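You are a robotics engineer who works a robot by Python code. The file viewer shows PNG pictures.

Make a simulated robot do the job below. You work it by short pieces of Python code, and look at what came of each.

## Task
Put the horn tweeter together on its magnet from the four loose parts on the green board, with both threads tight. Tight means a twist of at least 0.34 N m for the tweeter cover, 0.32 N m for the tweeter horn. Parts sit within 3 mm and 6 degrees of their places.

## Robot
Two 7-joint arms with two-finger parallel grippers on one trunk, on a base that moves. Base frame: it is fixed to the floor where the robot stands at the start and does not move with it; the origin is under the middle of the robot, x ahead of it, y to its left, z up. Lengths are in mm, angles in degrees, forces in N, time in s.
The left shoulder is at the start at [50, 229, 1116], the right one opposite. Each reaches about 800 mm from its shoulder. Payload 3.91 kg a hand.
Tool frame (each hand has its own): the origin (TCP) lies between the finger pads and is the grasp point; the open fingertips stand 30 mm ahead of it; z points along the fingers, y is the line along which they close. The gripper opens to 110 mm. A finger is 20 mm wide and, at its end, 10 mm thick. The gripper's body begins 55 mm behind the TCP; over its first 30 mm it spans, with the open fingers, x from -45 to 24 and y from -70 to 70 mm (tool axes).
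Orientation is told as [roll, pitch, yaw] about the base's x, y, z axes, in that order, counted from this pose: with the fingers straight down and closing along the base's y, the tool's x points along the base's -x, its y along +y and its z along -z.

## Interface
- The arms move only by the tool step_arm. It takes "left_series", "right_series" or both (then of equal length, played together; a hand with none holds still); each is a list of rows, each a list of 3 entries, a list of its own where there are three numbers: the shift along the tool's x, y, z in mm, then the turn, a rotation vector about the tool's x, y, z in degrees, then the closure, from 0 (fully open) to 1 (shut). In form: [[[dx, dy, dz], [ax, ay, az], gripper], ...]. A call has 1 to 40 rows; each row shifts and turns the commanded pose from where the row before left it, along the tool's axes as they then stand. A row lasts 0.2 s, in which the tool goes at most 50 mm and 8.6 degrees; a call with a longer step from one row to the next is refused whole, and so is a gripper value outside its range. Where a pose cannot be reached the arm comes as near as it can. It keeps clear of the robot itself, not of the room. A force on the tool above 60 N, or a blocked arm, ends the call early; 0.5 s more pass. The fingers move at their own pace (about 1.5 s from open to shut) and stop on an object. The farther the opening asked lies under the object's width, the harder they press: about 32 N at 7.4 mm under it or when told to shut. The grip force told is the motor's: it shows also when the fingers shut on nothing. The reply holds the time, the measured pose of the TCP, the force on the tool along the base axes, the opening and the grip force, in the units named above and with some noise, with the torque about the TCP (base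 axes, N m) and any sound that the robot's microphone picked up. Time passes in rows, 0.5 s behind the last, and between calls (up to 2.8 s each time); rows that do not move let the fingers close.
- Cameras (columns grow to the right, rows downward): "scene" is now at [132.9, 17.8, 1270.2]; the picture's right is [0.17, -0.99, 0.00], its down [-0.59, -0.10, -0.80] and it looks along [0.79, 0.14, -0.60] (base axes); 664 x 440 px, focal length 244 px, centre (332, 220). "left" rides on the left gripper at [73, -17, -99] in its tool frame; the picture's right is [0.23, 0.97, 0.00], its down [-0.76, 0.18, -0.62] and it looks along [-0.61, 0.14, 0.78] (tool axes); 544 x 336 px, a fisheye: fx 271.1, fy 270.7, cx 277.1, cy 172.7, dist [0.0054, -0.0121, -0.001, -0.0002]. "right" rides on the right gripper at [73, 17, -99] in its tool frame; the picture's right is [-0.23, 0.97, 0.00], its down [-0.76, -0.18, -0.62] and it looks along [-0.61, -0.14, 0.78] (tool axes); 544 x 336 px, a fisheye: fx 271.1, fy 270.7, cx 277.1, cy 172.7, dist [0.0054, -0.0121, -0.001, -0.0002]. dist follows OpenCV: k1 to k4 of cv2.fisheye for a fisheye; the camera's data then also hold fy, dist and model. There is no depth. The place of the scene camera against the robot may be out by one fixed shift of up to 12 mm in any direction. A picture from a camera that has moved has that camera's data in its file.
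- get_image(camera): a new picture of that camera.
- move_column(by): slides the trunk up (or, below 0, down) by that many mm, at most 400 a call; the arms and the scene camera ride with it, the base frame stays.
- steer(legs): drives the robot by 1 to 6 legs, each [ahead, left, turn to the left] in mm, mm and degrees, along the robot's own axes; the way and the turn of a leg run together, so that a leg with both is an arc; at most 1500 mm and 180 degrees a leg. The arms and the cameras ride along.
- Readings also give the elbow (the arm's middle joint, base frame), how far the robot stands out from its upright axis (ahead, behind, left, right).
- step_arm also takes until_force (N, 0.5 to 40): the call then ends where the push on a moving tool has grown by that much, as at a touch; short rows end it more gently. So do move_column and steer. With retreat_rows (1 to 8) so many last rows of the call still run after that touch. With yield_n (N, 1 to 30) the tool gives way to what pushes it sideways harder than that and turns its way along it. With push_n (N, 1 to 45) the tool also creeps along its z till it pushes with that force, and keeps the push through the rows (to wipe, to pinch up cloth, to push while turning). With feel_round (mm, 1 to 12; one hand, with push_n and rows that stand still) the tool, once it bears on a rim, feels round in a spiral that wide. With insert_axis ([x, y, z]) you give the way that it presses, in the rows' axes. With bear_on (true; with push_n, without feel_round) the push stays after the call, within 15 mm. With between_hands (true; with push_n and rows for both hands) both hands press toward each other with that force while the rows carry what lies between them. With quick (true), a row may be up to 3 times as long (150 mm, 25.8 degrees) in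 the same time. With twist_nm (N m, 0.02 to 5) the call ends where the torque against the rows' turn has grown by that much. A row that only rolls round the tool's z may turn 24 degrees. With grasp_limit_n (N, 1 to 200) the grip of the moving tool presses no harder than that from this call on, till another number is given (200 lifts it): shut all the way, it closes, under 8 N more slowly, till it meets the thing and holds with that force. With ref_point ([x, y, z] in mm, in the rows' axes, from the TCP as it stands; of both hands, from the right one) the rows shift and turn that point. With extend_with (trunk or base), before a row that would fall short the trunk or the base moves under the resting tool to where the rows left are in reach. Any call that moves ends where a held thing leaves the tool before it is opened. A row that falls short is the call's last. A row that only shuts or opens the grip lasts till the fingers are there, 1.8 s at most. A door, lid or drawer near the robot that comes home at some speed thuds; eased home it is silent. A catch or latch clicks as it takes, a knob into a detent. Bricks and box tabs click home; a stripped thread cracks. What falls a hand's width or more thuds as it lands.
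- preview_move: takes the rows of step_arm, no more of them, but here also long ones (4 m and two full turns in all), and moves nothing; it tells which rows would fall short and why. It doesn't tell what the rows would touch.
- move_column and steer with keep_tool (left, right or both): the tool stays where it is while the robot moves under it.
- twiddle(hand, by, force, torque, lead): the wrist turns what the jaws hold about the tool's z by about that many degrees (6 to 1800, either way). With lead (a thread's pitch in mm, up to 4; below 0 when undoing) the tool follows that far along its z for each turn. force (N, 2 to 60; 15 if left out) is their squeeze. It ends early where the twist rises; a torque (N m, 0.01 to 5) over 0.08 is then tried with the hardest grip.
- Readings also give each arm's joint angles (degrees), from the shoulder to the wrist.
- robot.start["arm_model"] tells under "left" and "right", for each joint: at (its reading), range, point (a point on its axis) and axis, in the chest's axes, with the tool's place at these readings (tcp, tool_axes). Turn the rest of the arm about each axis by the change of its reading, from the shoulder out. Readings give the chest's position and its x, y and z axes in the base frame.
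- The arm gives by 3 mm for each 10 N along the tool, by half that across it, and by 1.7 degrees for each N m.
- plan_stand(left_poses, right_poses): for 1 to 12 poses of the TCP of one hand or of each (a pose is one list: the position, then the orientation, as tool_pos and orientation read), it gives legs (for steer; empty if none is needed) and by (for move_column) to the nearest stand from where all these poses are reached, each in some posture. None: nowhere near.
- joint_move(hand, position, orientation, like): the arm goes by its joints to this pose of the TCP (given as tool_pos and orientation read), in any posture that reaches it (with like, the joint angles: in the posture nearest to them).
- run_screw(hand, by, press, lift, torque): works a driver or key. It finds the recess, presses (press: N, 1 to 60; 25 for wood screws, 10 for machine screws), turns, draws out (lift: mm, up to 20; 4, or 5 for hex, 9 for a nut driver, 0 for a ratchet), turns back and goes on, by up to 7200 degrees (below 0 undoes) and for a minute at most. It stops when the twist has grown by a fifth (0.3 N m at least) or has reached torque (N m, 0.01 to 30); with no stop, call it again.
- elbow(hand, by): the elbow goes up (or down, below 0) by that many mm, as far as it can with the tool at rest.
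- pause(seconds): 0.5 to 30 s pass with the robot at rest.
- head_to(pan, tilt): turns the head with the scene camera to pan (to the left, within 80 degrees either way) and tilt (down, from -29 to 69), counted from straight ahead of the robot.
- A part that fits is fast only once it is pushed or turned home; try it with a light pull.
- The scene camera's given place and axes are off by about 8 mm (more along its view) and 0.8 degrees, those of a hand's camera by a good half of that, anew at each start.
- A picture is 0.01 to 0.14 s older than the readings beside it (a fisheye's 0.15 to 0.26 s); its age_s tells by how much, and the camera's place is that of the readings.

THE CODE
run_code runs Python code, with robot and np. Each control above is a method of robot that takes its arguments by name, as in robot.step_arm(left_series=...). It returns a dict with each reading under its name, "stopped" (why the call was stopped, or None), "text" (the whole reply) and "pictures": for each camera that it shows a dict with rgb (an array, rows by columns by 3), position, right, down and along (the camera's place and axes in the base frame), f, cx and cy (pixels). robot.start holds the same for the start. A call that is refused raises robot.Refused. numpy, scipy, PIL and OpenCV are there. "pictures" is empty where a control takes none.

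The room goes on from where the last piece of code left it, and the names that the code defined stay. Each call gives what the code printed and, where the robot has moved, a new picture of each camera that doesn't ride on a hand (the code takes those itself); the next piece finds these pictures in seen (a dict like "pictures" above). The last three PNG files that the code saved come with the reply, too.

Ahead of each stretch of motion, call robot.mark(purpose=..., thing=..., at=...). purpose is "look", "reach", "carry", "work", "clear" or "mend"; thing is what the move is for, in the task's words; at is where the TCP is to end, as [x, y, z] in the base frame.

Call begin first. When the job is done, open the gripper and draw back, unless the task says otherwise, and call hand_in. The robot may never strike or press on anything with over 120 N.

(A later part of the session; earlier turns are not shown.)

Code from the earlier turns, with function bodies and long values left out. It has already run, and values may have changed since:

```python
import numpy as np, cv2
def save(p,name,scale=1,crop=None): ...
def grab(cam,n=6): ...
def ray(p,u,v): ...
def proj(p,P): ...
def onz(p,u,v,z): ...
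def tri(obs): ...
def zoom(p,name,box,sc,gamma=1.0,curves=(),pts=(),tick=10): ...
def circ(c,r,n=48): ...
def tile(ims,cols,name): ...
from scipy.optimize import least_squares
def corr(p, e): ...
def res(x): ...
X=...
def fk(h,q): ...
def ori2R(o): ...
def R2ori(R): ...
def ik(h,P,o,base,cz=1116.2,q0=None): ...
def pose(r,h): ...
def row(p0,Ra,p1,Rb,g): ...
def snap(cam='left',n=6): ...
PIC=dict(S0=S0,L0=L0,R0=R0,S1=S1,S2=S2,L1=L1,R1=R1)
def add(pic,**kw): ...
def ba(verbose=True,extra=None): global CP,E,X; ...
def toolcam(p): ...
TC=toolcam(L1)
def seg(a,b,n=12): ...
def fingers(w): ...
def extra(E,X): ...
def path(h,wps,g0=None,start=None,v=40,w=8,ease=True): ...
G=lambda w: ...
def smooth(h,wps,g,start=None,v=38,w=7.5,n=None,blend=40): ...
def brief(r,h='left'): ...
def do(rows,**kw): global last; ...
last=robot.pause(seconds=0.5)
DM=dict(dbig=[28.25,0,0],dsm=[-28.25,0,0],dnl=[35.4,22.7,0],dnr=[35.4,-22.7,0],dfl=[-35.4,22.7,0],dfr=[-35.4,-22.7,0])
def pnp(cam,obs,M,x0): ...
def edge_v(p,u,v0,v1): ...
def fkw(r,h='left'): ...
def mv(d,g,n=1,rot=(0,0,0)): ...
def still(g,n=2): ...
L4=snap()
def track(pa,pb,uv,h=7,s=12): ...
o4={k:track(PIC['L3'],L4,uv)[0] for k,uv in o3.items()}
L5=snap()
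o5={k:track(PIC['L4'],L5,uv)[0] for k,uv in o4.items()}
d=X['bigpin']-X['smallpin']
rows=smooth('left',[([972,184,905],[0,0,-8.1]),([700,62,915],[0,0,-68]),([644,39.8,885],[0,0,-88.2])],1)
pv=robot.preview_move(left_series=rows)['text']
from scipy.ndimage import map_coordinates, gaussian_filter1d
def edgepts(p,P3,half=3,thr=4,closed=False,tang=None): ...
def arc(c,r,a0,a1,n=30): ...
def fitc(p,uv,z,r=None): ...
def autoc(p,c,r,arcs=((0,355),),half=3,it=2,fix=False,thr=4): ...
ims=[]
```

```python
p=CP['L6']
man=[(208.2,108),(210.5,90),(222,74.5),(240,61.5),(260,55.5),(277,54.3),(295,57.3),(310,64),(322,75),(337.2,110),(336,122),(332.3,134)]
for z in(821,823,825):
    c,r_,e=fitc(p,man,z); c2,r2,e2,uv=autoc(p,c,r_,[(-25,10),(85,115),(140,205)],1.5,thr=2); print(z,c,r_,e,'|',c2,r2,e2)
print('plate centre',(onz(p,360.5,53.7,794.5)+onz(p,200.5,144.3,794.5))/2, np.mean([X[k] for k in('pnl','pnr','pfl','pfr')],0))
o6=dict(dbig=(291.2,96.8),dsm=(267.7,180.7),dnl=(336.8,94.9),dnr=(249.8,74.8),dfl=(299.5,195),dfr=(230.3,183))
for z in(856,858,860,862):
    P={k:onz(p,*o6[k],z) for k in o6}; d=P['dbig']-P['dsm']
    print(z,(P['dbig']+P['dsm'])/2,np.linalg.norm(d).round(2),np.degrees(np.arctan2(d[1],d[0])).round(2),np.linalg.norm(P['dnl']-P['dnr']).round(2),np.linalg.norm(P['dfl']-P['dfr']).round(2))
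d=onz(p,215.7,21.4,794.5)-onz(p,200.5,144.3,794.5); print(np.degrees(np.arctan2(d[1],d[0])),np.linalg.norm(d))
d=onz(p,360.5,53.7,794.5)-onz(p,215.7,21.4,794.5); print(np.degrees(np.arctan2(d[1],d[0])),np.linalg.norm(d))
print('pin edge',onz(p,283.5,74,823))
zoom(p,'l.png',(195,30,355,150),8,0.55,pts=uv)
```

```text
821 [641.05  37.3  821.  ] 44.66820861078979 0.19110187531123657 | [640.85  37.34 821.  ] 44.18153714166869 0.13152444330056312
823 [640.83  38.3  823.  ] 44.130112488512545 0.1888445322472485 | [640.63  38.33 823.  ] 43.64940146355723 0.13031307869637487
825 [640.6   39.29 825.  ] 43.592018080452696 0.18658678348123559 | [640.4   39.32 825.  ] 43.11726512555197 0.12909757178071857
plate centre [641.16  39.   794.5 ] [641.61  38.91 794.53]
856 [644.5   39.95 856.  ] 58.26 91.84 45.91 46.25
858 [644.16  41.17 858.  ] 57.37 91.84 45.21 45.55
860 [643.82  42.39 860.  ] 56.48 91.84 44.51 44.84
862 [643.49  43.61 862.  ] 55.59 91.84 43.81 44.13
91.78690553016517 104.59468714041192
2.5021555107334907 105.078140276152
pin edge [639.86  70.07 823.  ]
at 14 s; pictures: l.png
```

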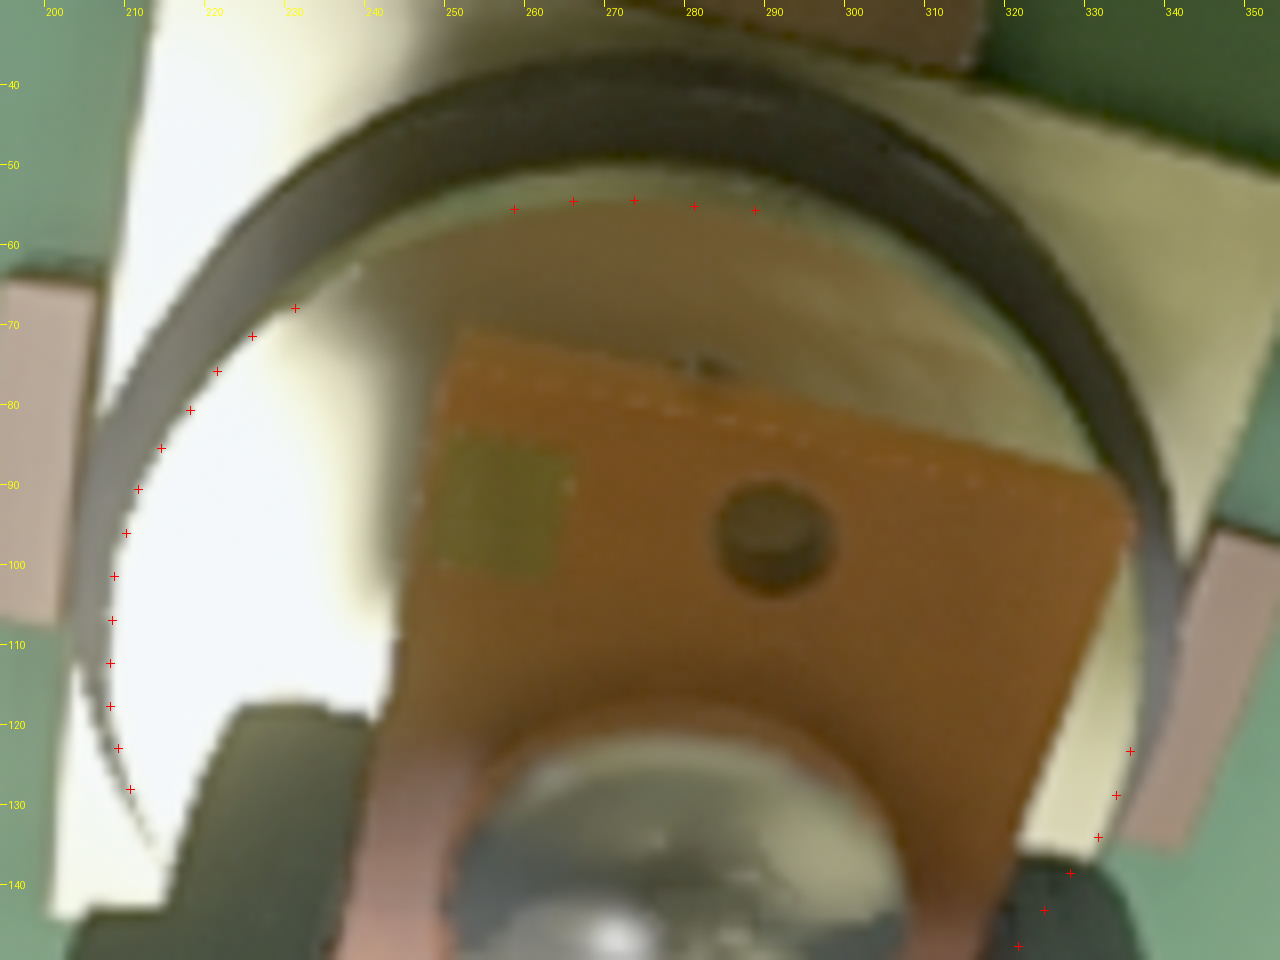

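```python
robot.mark(purpose='carry',thing='tweeter diaphragm',at=[640.5,36.5,852])
do(mv([-2.9,-3.8,-18],1,3)+still(1,2)); print(fkw(last))
L7=snap(); PIC.update(L7=L7); print(L7['position'],toolcam(L7)['position'])
zoom(L7,'l.png',(180,15,385,205),6,0.6)
```

```text
t 15.3 stopped None | pos [642.0, 36.5, 866.2] ori [0.2, 0.1, -88.1] F [0.2, 0.3, -0.5] T [0.0, 0.01, 0.0] w 42.7 gf 15.7 q [83.6, 35.4, -97.0, 125.4, -100.5, 84.4, -162.4] chest [299.5, 29.6, 1120.7]
   >> left_mean force: [-0.1, 0.1, -0.53]
   >> right_mean force: [-0.38, -0.17, 0.48]
   >> left joints allow a turn about the tool's z of: [10.0, -340.0]
(array([640.27,  36.86, 865.72]), array([  0.01,   0.05, -88.06]))
[621.7 109.4 966.3] [  73.71  -17.52 -100.03]
at 15 s; pictures: scene, l.png
```

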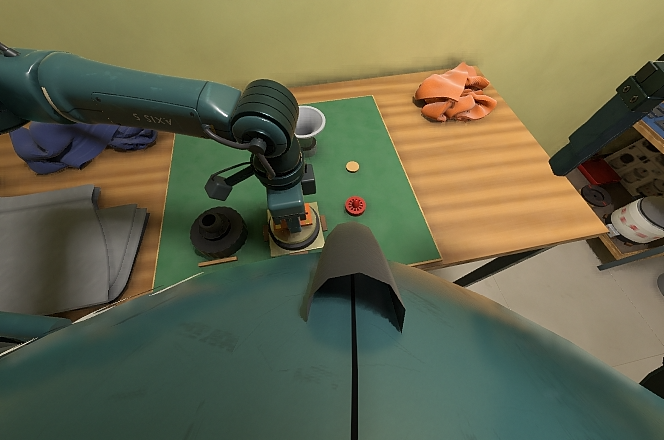

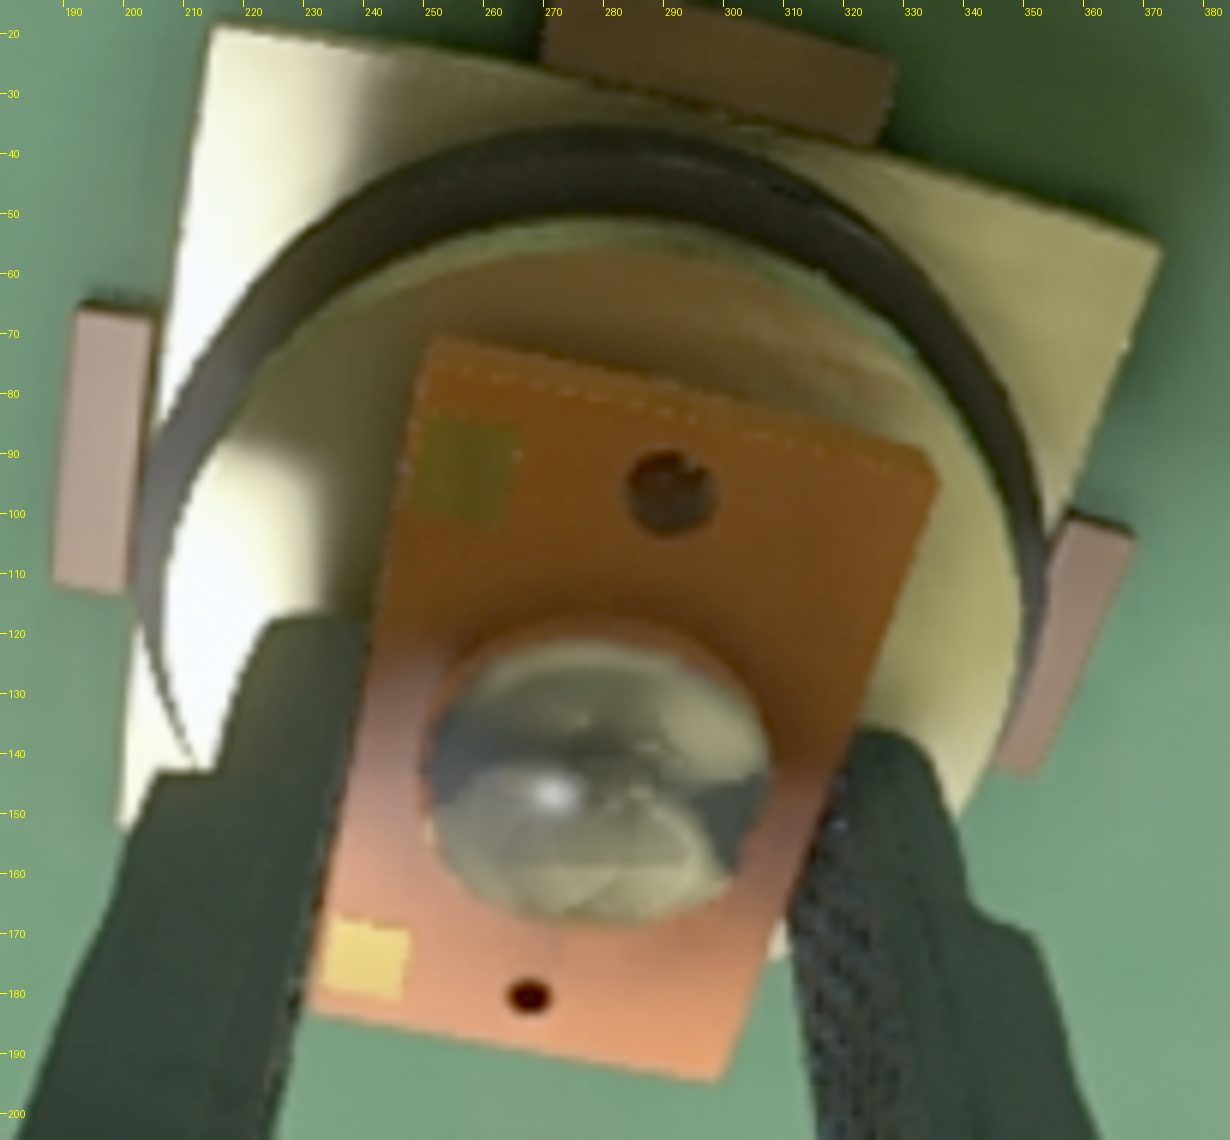

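```python
p=corr(L7,E[1])
man=[(206.7,115),(210,97),(222,79.5),(243,63.5),(265,57),(282,55.7),(300,58.5),(320,68),(336,81),(346,98),(349.5,118),(347,136),(340,149)]
for z in(821,823,825):
    c,r_,e=fitc(p,man,z); c2,r2,e2,uv=autoc(p,c,r_,[(-30,20),(85,115),(165,205)],1.5,thr=2); print(z,c,r_,e,'|',c2,r2,e2)
for z in(793,794.5,796):
    A=[onz(p,*uv_,z) for uv_ in[(214.8,18.3),(373.3,55.8),(198.8,152.2)]]
    print(z,'plate centre',(A[1]+A[2])/2,np.linalg.norm(A[0]-A[1]),np.linalg.norm(A[0]-A[2]),np.degrees(np.arctan2(*(A[0]-A[2])[[1,0]])),np.degrees(np.arctan2(*(A[1]-A[0])[[1,0]])))
for z in(840,842,844):
    P={k:onz(p,*o6[k],z) for k in o6}; d=P['dbig']-P['dsm']
    print(z,(P['dbig']+P['dsm'])/2,np.linalg.norm(d).round(2),np.degrees(np.arctan2(d[1],d[0])).round(2),np.linalg.norm(P['dnl']-P['dnr']).round(2),np.linalg.norm(P['dfl']-P['dfr']).round(2))
L7b=snap(n=20); q=corr(L7b,E[1]); q['rgb']=np.clip(q['rgb'].astype(float)*4,0,255).astype(np.uint8)
zoom(q,'l.png',(275,82,307,112),30,0.8,tick=2)
```

```text
821 [641.54  37.03 821.  ] 44.83581344685238 0.13385241248177948 | [641.46  37.42 821.  ] 44.34919195901945 0.11937122070218464
823 [641.25  38.09 823.  ] 44.22823311883539 0.13233717999224837 | [641.17  38.48 823.  ] 43.74543233037455 0.11326235633447013
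825 [640.95  39.15 825.  ] 43.62064842593489 0.1308278915878276 | [640.87  39.53 825.  ] 43.14424426642912 0.1119042575074829
793 plate centre [641.28  38.59 793.  ] 105.92478858172414 105.2901515967687 91.69221257469604 2.097036441998386
794.5 plate centre [641.1   39.24 794.5 ] 105.01985142849003 104.39063627721664 91.69221257469607 2.0970364419983816
796 plate centre [640.92  39.9  796.  ] 104.11491427525591 103.49112095766458 91.6922125746961 2.0970364419983856
840 [641.59  36.95 840.  ] 57.22 91.75 45.1 45.44
842 [641.26  38.17 842.  ] 56.33 91.75 44.4 44.73
844 [640.92  39.39 844.  ] 55.44 91.75 43.7 44.02
at 15 s; pictures: l.png
```

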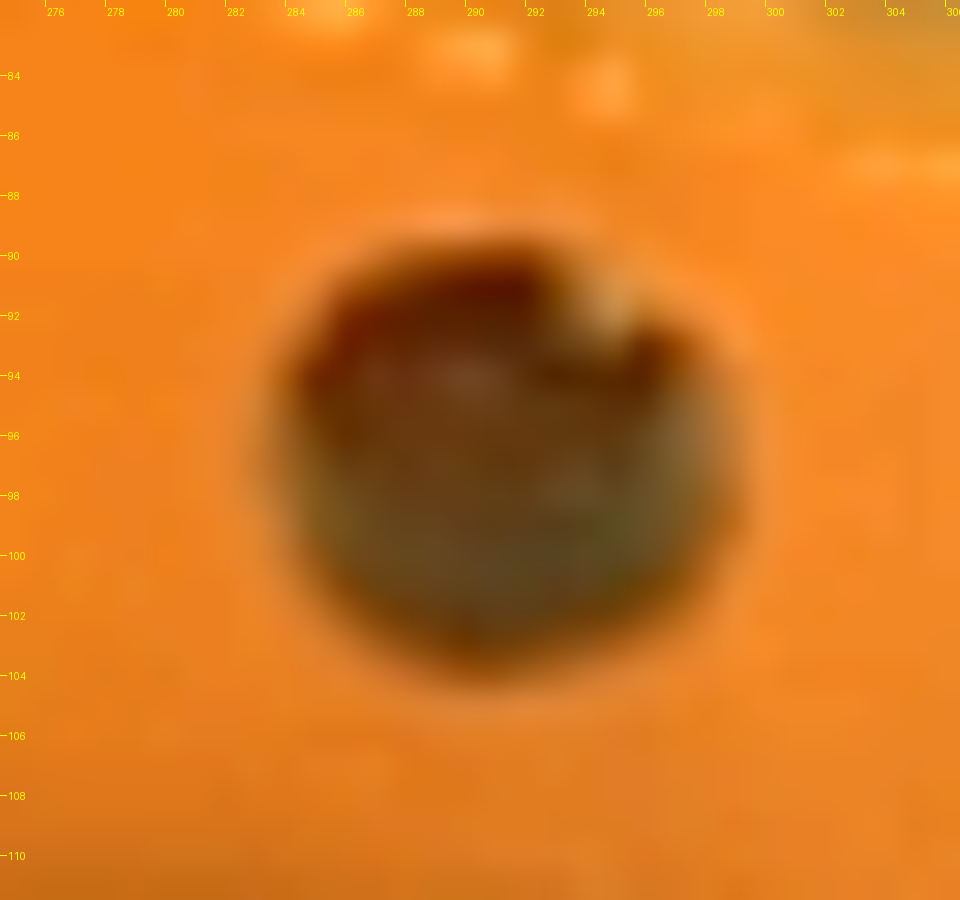

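```python
robot.mark(purpose='carry',thing='tweeter diaphragm',at=[642,36.8,853])
do(mv([0,0.3,-3],1,1)+mv([0,0,-13],1,10),until_force=3); print(fkw(last))
L8=snap(n=12); PIC.update(L8=L8); print(L8['position'],toolcam(L8)['position'])
zoom(L8,'l.png',(180,10,395,205),6,0.6,pts=list(o6.values()))
```

```text
t 17.6 stopped stopped in row 9 (left hand): the force on the tool changed by as much as was asked; the commanded pose now lies on the row's line, as far along as the tool got | pos [641.3, 38.1, 856.1] ori [0.2, 0.1, -88.1] F [-0.1, 0.4, -0.9] T [-0.02, 0.05, 0.0] w 42.7 gf 15.5 q [82.5, 35.3, -97.9, 124.9, -102.1, 83.7, -162.5] chest [299.4, 29.6, 1120.7]
   >> left joints allow a turn about the tool's z of: [10.0, -340.0]
   >> stopped in row 9 (left hand): the force on the tool changed by as much as was asked; the commanded pose now lies on the row's line, as far along as the tool got
(array([640.48,  37.23, 855.68]), array([  0.05,   0.13, -88.03]))
[621.  109.5 957.8] [  72.21  -17.57 -101.64]
at 18 s; pictures: scene, l.png
```

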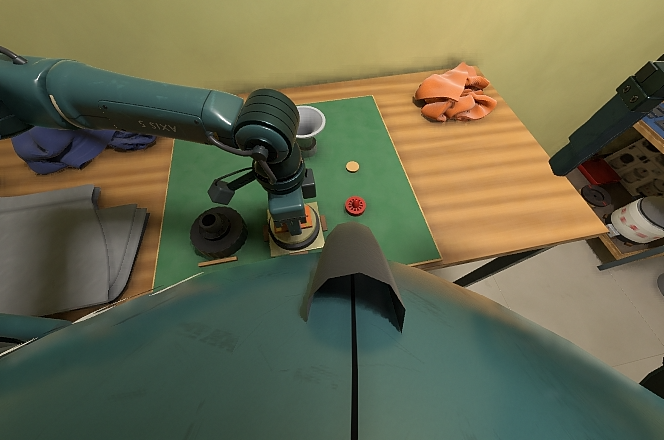

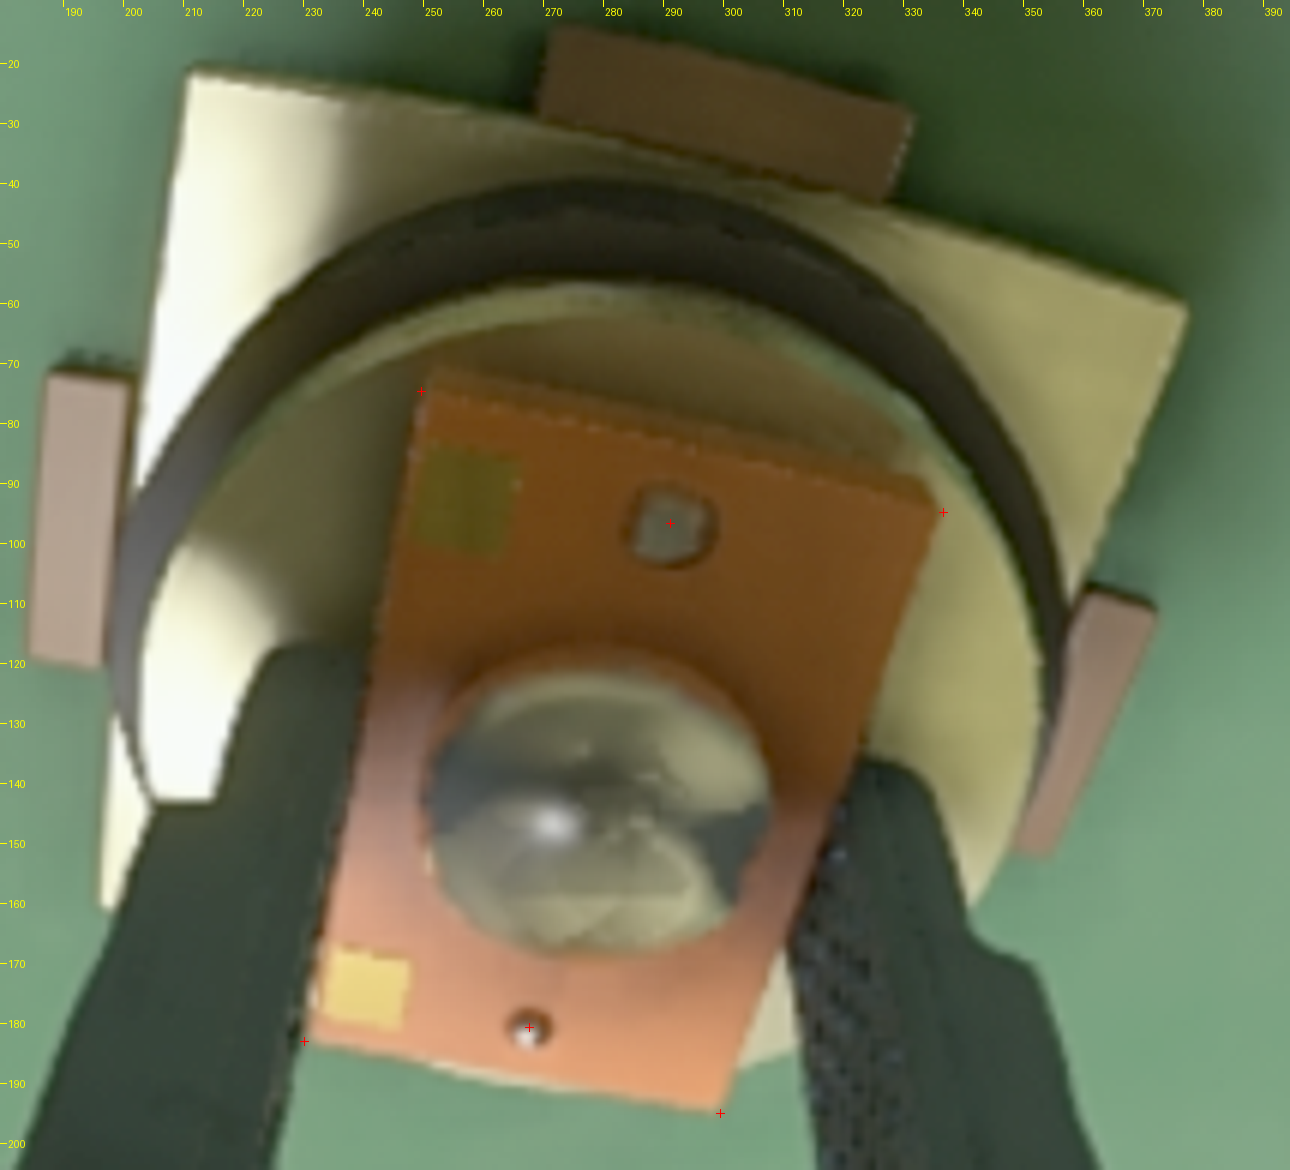

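```python
robot.mark(purpose='clear',thing='tweeter diaphragm',at=[645,15,890])
rows=still(G(57),1)+smooth('left',[([641.3,37,885],[0,0,-88]),([646,12,892],[0,0,-86])],G(57),n=5,blend=15)+still(G(57),1)
do(rows); print(fkw(last))
L9=snap(n=10); PIC.update(L9=L9); print(L9['position'],toolcam(L9)['position'])
zoom(L9,'l.png',(180,0,385,215),6,0.7)
```

```text
t 19.5 stopped None | pos [644.7, 11.0, 892.8] ori [0.1, 0.1, -86.0] F [-0.1, -0.6, 0.2] T [-0.01, 0.02, -0.04] w 57.3 gf 0.1 q [86.1, 30.8, -93.7, 122.0, -96.0, 87.0, -159.7] chest [299.5, 29.6, 1120.7]
   >> left joints allow a turn about the tool's z of: [10.0, -340.0]
(array([644.83,  11.61, 892.64]), array([  0.14,   0.  , -85.99]))
[623.5  83.9 992.5] [ 74.38 -15.89 -99.6 ]
at 20 s; pictures: scene, l.png
```

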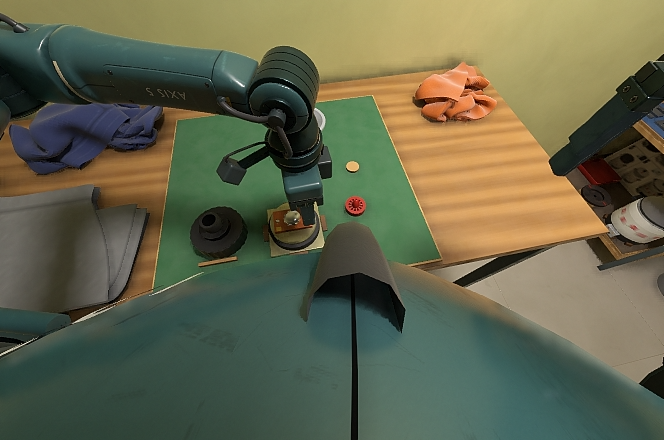

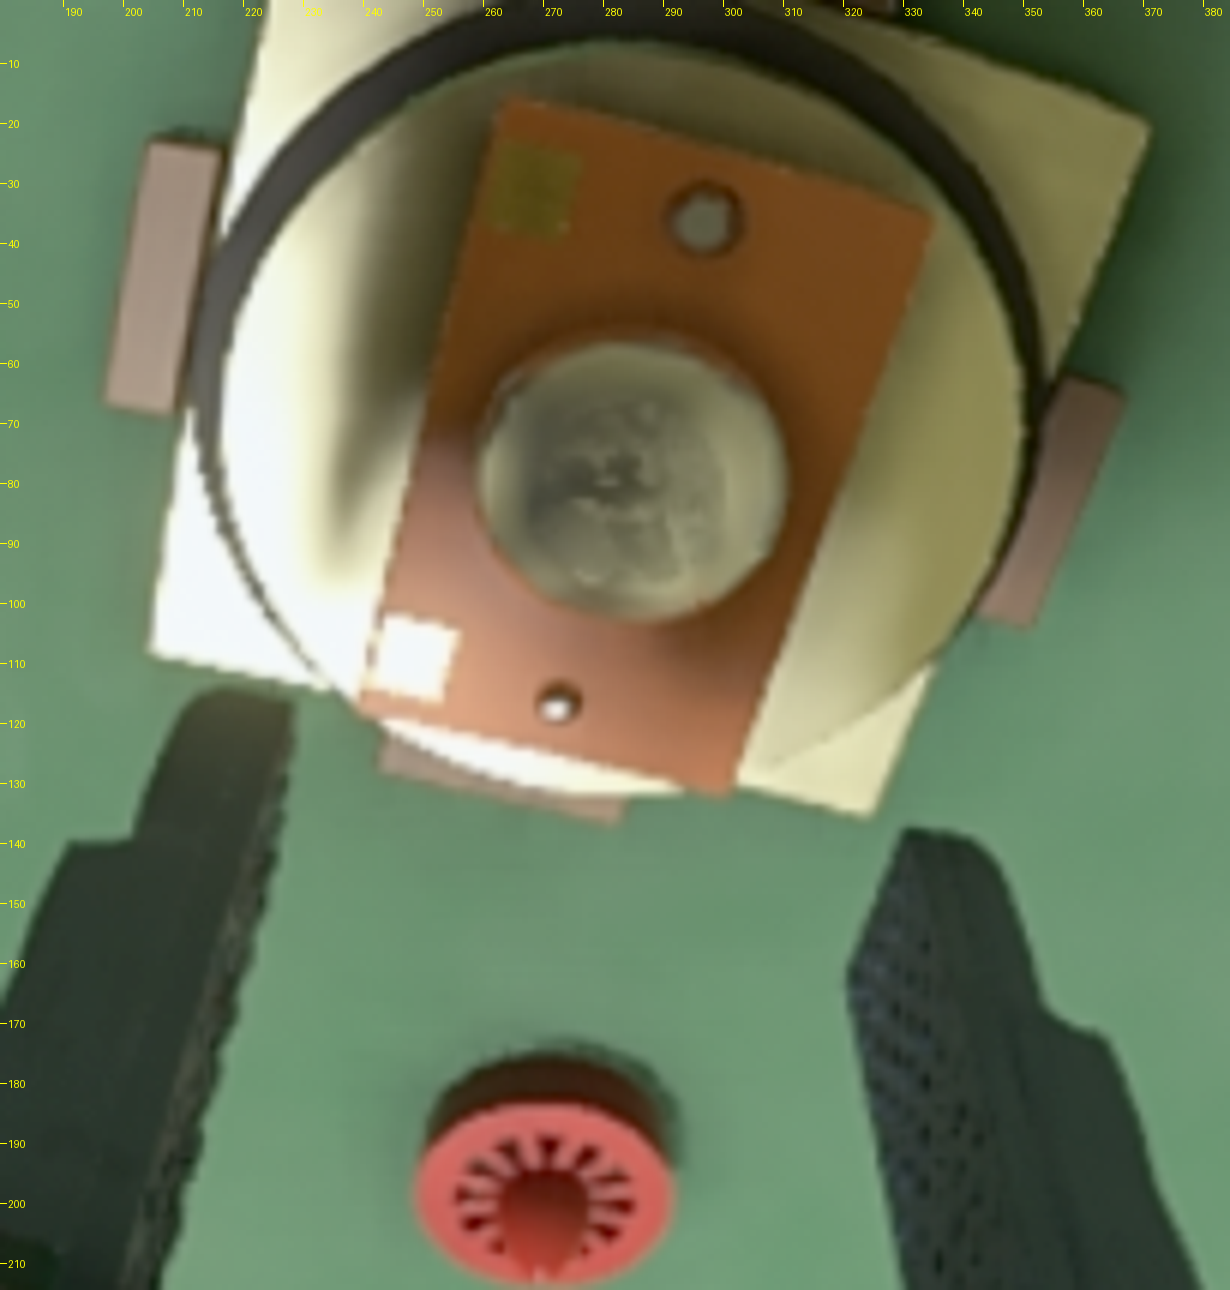

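```python
S5=snap('scene',8); PIC.update(S5=S5)
add('L7',pnl=(214.8,18.3),pfl=(373.3,55.8),pnr=(198.8,152.2))
add('L8',pnl=(210.8,21.3),pfl=(377.6,61),pnr=(196,160.4))
add('L9',pfl=(371.3,20.3),pnr=(204.3,108.3),pfr=(324.8,135.8))
p=corr(L9,E[1])
c,r_,e,uv=autoc(p,onz(p,270.2,198.3,801),20.5,[(0,215),(320,355)],2.5); print('plug',c,r_,e); add('L9',plug=tuple(proj(p,c)[0]))
ba(extra=extra); p=CP['L9']
for z in(821,823,825):
    c2,r2,e2,uv=autoc(p,onz(p,283.5,73,z),43.7,[(-40,30),(140,225),(255,285)],2.5,thr=2); print('disc',c2,r2,e2)
o9=dict(dbig=(296.9,35.9),dsm=(272.7,116.4),dnl=(335.3,36),dnr=(263,15.7),dfl=(301.3,132.5),dfr=(238.8,118.3))
for z in(828,830,832):
    P={k:onz(p,*o9[k],z) for k in o9}; d=P['dbig']-P['dsm']
    print(z,(P['dbig']+P['dsm'])/2,np.linalg.norm(d).round(2),np.degrees(np.arctan2(d[1],d[0])).round(2),np.linalg.norm(P['dnl']-P['dnr']).round(2),np.linalg.norm(P['dfl']-P['dfr']).round(2))
c,r_,e,uv=autoc(p,X['plug'],20.5,[(0,215),(320,355)],2.5); print('plug',c,r_,e)
tile([zoom(p,None,(240,165,300,225),12,.7,curves=[circ(c-[0,0,t],r_) for t in(0,10,12,14)]),zoom(S5,None,(265,195,325,255),12,.8)],2,'s.png')
```

```text
plug [669.93 -93.14 801.  ] 21.381625202189042 0.08883382820416941
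cost 55.102323604389284
[[  3.74 -12.86   5.11  -0.11   0.1   -0.5 ]
 [ -0.1   -3.24  -5.77  -0.02  -0.17   0.03]
 [  1.73  -0.32   7.15  -0.21  -0.15   0.15]]
sd [0.4  0.43 0.48 0.12 0.12 0.11]
mag [641.9   39.66 823.85] sd [0.62 0.56 1.43] res 0.25
bigpin [641.26  67.6  826.46] sd [0.67 0.55 1.41] res 0.37
smallpin [643.04  11.5  826.49] sd [0.69 0.67 1.41] res 0.27
nl [519.53 301.35 786.59] sd [1.59 1.48 2.47] res 0.29
nr [ 536.99 -231.46  786.59] sd [1.89 1.91 2.47] res 0.16
pnl [586.71  89.32 794.82] sd [0.4  0.44 1.04] res 0.49
pnr [590.22 -15.19 794.81] sd [0.42 0.74 1.03] res 0.54
covertop [650.42 183.84 854.02] sd [0.69 0.59 1.54] res 0.2
batl [591.81 222.85 798.09] sd [1.26 0.95 2.02] res 0.12
batr [594.25 152.26 798.11] sd [1.26 0.76 2.02] res 0.36
pfl [691.82  93.43 794.85] sd [0.46 0.37 1.07] res 0.53
pfr [695.64 -11.39 794.72] sd [0.57 0.66 1.07] res 0.81
plug [669.57 -90.6  802.73] sd [0.61 1.   1.31] res 0.79
dbig [946.1  189.84 800.23] sd [0.65 0.33 1.24] res 0.46
dsm [1002.71  181.78  800.22] sd [1.04 0.36 1.27] res 0.63
dnl [942.21 213.24 800.22] sd [0.63 0.43 1.26] res 0.61
dnr [935.88 168.5  800.14] sd [0.59 0.32 1.26] res 0.53
dfl [1012.62  203.28  800.27] sd [1.12 0.43 1.28] res 0.37
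dfr [1006.48  158.61  800.3 ] sd [1.08 0.39 1.27] res 0.42
horn [852.31  -5.34 872.74] sd [2.1  0.96 2.56] res 0.32
disc [641.46  37.93 821.  ] 44.48145791253231 0.11404089467274048
disc [641.23  38.52 823.  ] 43.96951956125434 0.11177974061401841
disc [641.    39.12 825.  ] 43.45803873049233 0.11009528775196742
828 [641.85  37.89 828.  ] 57.56 92.04 45.01 45.14
830 [641.6   38.52 830.  ] 56.87 92.04 44.47 44.6
832 [641.36  39.14 832.  ] 56.19 92.04 43.93 44.06
plug [669.44 -90.97 802.73] 21.181084542506838 0.0852397333093915
at 20 s; pictures: s.png
```

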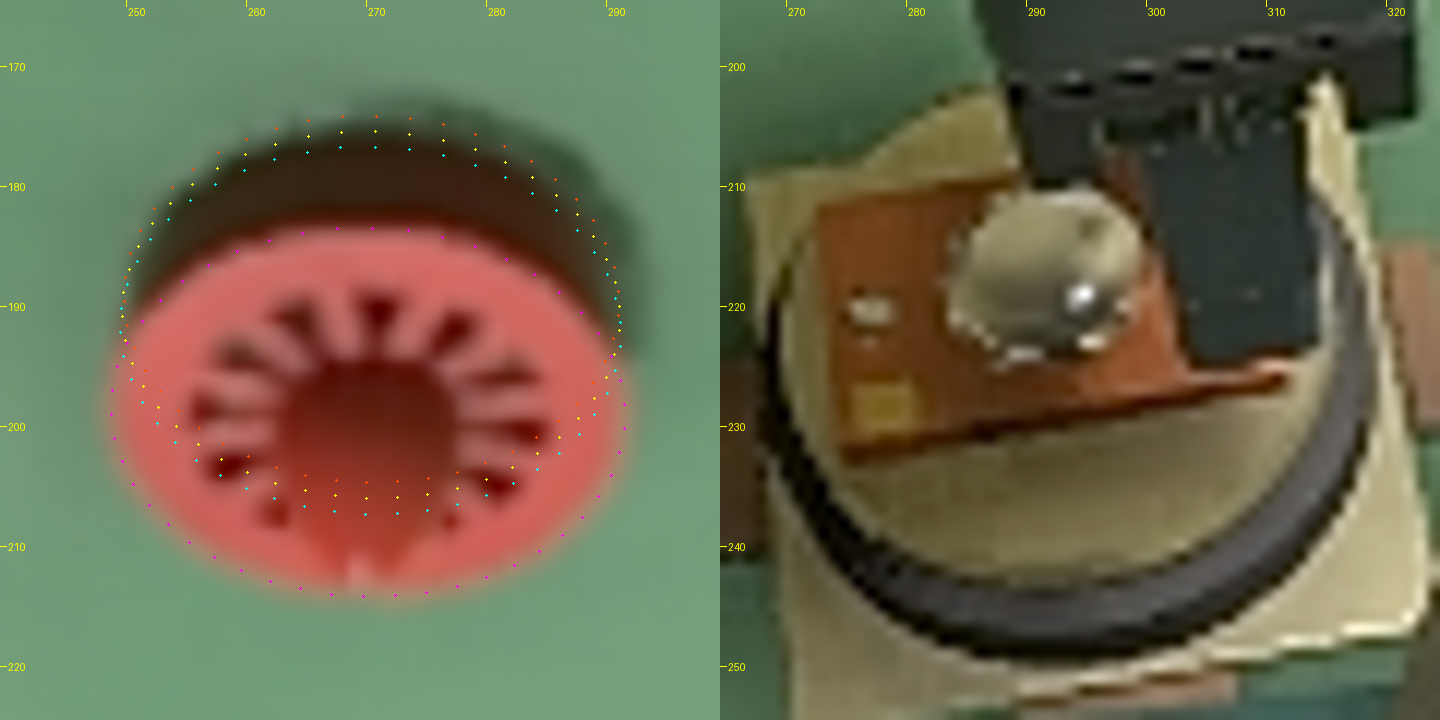

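```python
def est():
    """mean of the three readings of the TCP's place (tool reading, joints, camera)"""
    p,R=pose(last,'left'); f,_=fkw(last); c=robot.get_image(camera='left')['pictures']['left']['position']-R@np.array([73.6,-16.9,-100.0])
    return (p+f+c)/3,R
print(est()[0])
rows=smooth('left',[([669.5,-90.8,880],[0,0,-78]),([669.5,-90.8,827.5],[0,0,-78])],G(57),start=est(),v=28)
pv=robot.preview_move(left_series=rows)['text']; print(len(rows),pv)
if pv.startswith('every'):
    robot.mark(purpose='reach',thing='tweeter phase plug (red)',at=[669.5,-90.8,827.5])
    do(rows+still(G(57),2)); print(est()[0])
    L10=snap(); PIC.update(L10=L10); print(L10['position'])
    p=corr(L10,E[1]); c,r_,e,uv=autoc(p,X['plug'],21.1,[(0,355)],4); print('plug',c,r_,e)
    zoom(p,'l.png',(190,80,370,210),6,0.7,pts=uv)
```

```text
[645.06  11.48 892.61]
8 every row is in reach
t 21.6 stopped None | pos [669.0, -90.9, 828.2] ori [-0.2, -0.2, -78.1] F [-0.5, 0.0, 1.1] T [0.0, 0.01, -0.02] w 57.3 gf 0.0 q [79.5, 11.9, -97.3, 97.3, -101.5, 81.8, -156.4] chest [299.5, 29.6, 1120.7]
   >> left_mean force: [0.14, -0.07, -0.19]
   >> right_mean force: [-0.57, 0.38, -0.07]
   >> left joints allow a turn about the tool's z of: [10.0, -340.0]
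[668.67 -90.8  827.22]
[637.  -21.4 926.5]
plug [668.13 -90.1  802.73] 21.044043840340763 0.08704936800815233
at 22 s; pictures: scene, l.png
```

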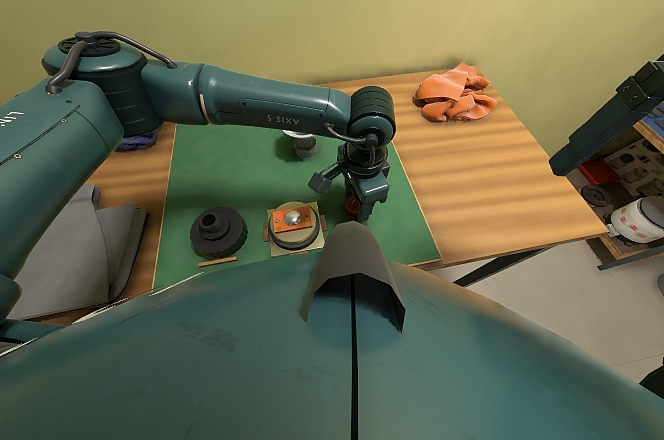

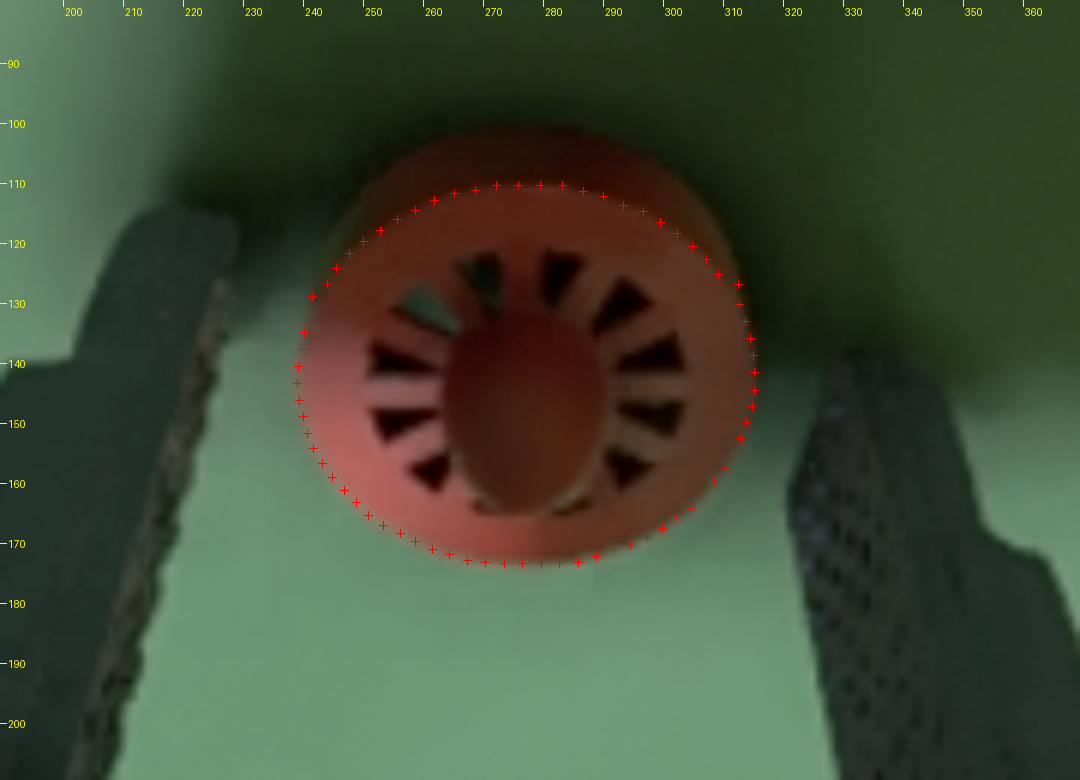

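```python
do(still(1,3),grasp_limit_n=15)
L11=snap(); PIC.update(L11=L11); print(L11['position'],est()[0])
p=corr(L11,E[1]); c,r_,e,uv=autoc(p,c,21.05,[(45,160),(225,340)],3); print('plug',c,r_,e)
plug_uv=uv; plug_c=c.copy()
t=np.radians(np.arange(0,360,2.)); P=np.stack([c[0]+12.8*np.cos(t),c[1]+12.8*np.sin(t),np.full(len(t),c[2])],1); w=proj(p,P)
val=map_coordinates(p['rgb'][...,0].astype(float),[w[:,1],w[:,0]],order=1); ph=np.degrees(np.angle((val*np.exp(12j*t)).sum()))/12; print('rib angle',ph)
zoom(p,'l.png',(190,80,370,210),6,0.7,pts=uv)
```

```text
t 23.4 stopped None | pos [669.0, -90.8, 828.3] ori [-0.2, -0.2, -78.1] F [0.5, 0.1, -0.9] T [-0.01, 0.02, -0.03] w 40.3 gf 12.7 q [79.5, 12.0, -97.3, 97.4, -101.5, 81.8, -156.4] chest [299.5, 29.6, 1120.7]
   >> left_mean force: [0.08, 0.11, -0.03]
   >> right_mean force: [0.15, -0.11, 0.13]
   >> left joints allow a turn about the tool's z of: [10.0, -340.0]
[636.9 -21.3 926.5] [668.64 -90.54 827.26]
plug [668.29 -89.91 802.73] 21.025484740771468 0.10411601836597484
rib angle -3.280199603171407
at 23 s; pictures: scene, l.png
```

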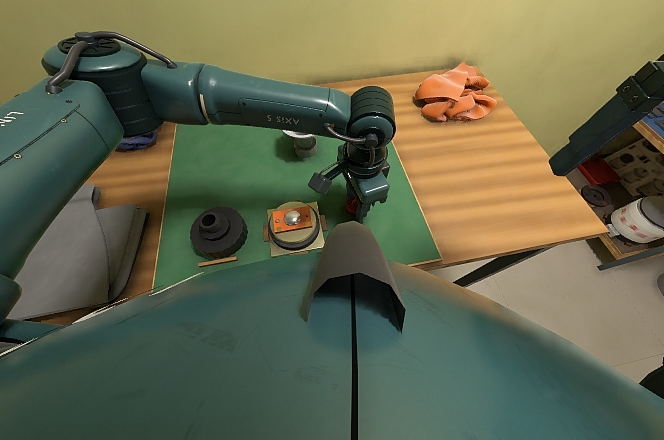

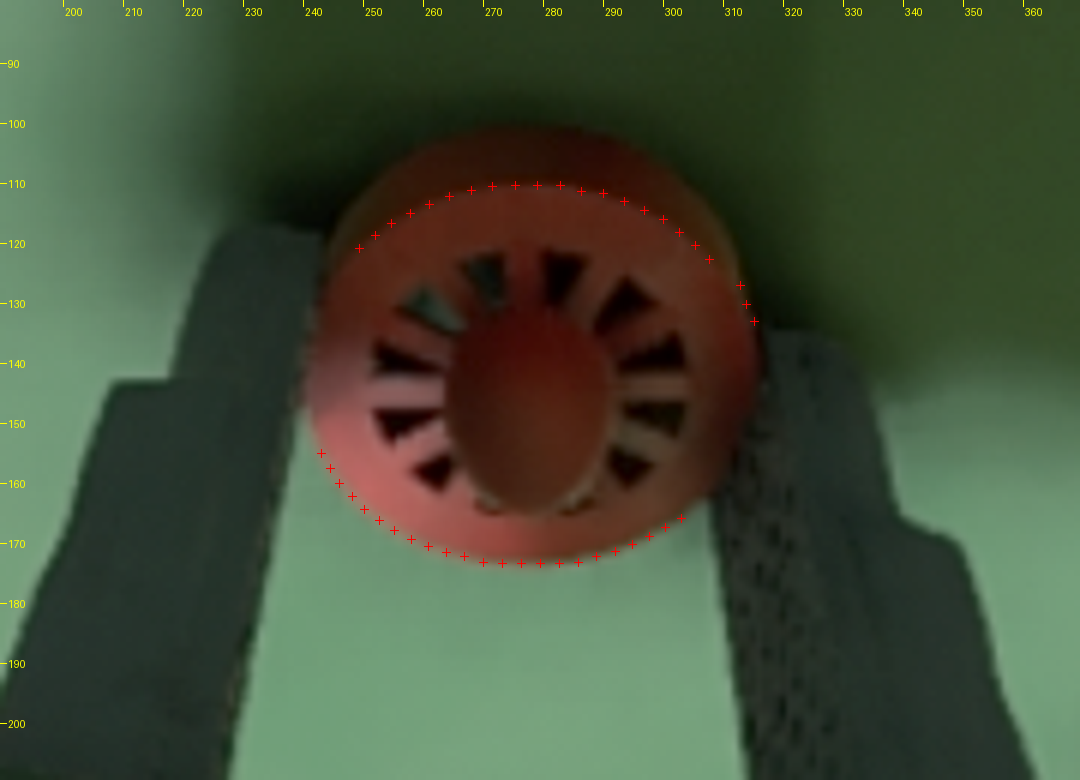

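```python
rows=smooth('left',[([668.6,-90,897],[0,0,-78]),([641.5,38.2,900],[0,0,-73]),([641.5,38.2,882],[0,0,-73])],1,start=est(),v=30,blend=30)
pv=robot.preview_move(left_series=rows)['text']; print(len(rows),pv)
if pv.startswith('every'):
    robot.mark(purpose='carry',thing='tweeter phase plug (red)',at=[641.5,38.2,867])
    do(rows+still(1,2)); print(est()[0])
    L12=snap(n=10); PIC.update(L12=L12); print(L12['position'])
    p=corr(L12,E[1])
    zoom(p,'l.png',(175,10,385,205),6,0.6,pts=list(plug_uv[::3])+[proj(p,X[k])[0] for k in('pnl','pfl','pnr','pfr')])
```

```text
9 every row is in reach
t 24.7 stopped stopped in row 5 (left hand): the held thing left the tool; the commanded pose is now the measured one | pos [662.1, -48.7, 898.0] ori [-0.1, 0.0, -76.5] F [0.8, 0.3, 0.3] T [0.01, 0.04, 0.03] w 32.5 gf 0.1 q [86.0, 19.9, -91.9, 109.3, -94.5, 88.1, -152.2] chest [299.4, 29.9, 1120.7]
   >> left joints allow a turn about the tool's z of: [20.0, -330.0]
   >> stopped in row 5 (left hand): the held thing left the tool; the commanded pose is now the measured one
[661.52 -49.47 898.02]
[627.85  17.22 999.38]
at 26 s; pictures: scene, l.png
```

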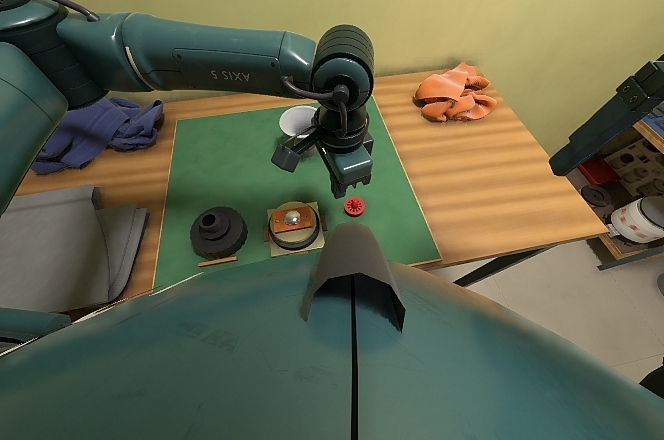

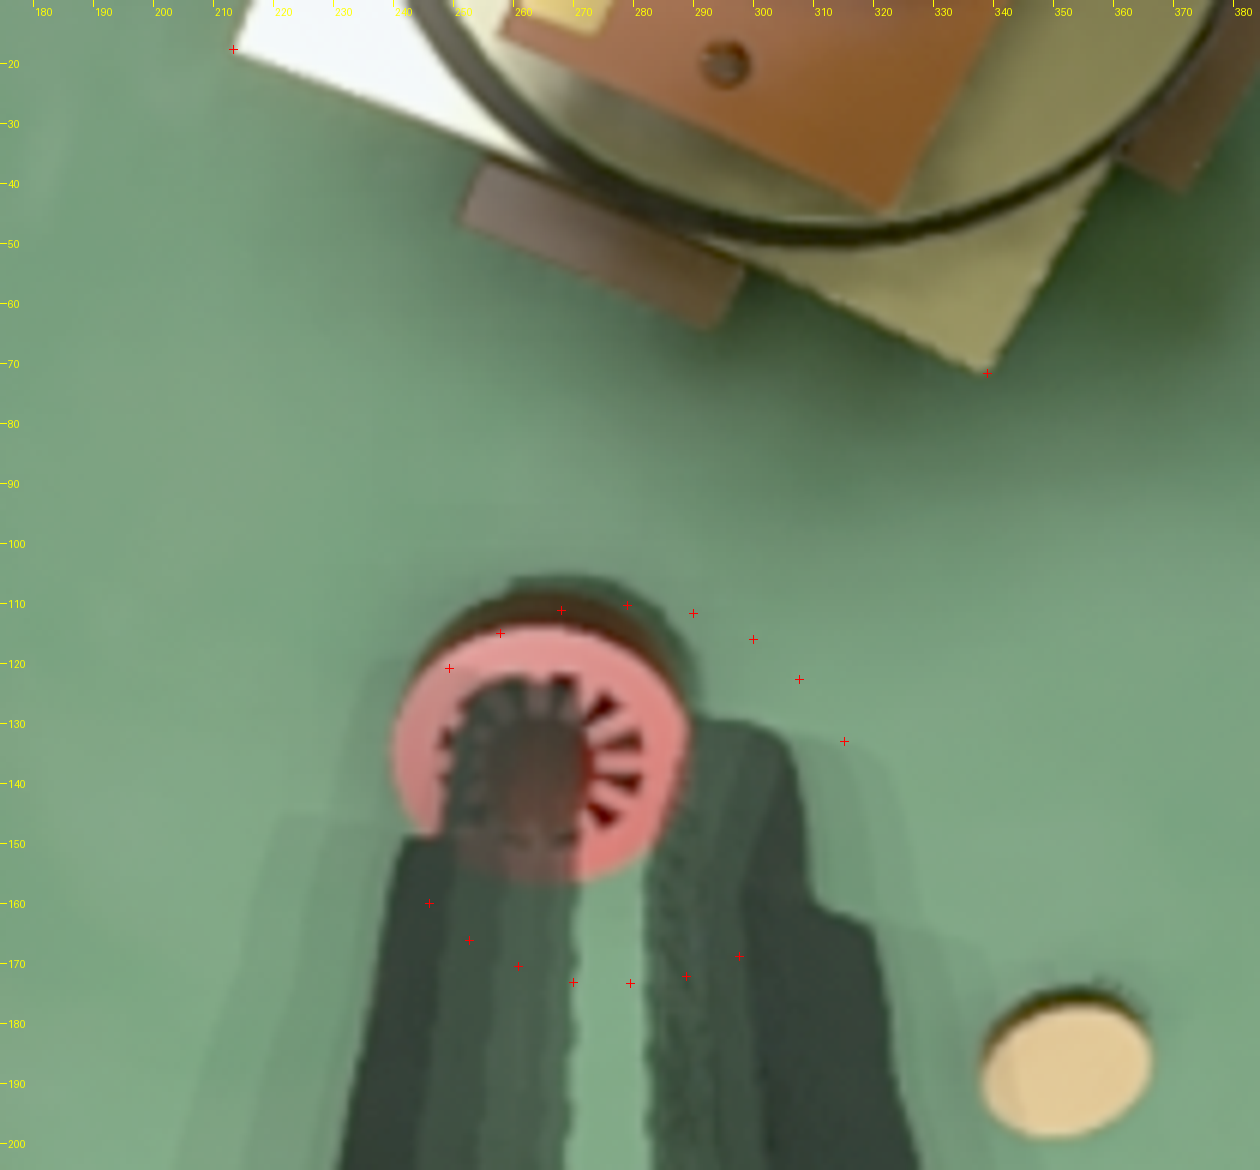

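```python
L12=snap(n=6); PIC.update(L12=L12); print(L12['position'])
p=corr(L12,E[1])
c,r_,e,uv=autoc(p,onz(p,265,134.5,802.7),21.05,[(25,205)],3); print('plug',c,r_,e)
c,r_,e=fitc(p,uv,802.7,21.05); print('plug',c,r_,e)
S6=snap('scene',8)
tile([zoom(p,None,(225,95,305,175),9,0.7,pts=uv,curves=[circ(c-[0,0,12],21.05)]),zoom(S6,None,(335,188,375,228),18,.8)],2,'l.png')
zoom(p,'r.png',(200,100,360,250),7,0.4)
```

```text
[627.7  17.1 999.7]
plug [667.55 -88.52 802.7 ] 21.17519764500433 0.06722591479409701
plug [667.46 -88.39 802.7 ] 21.05 0.09189034389204664
at 26 s; pictures: l.png, r.png
```

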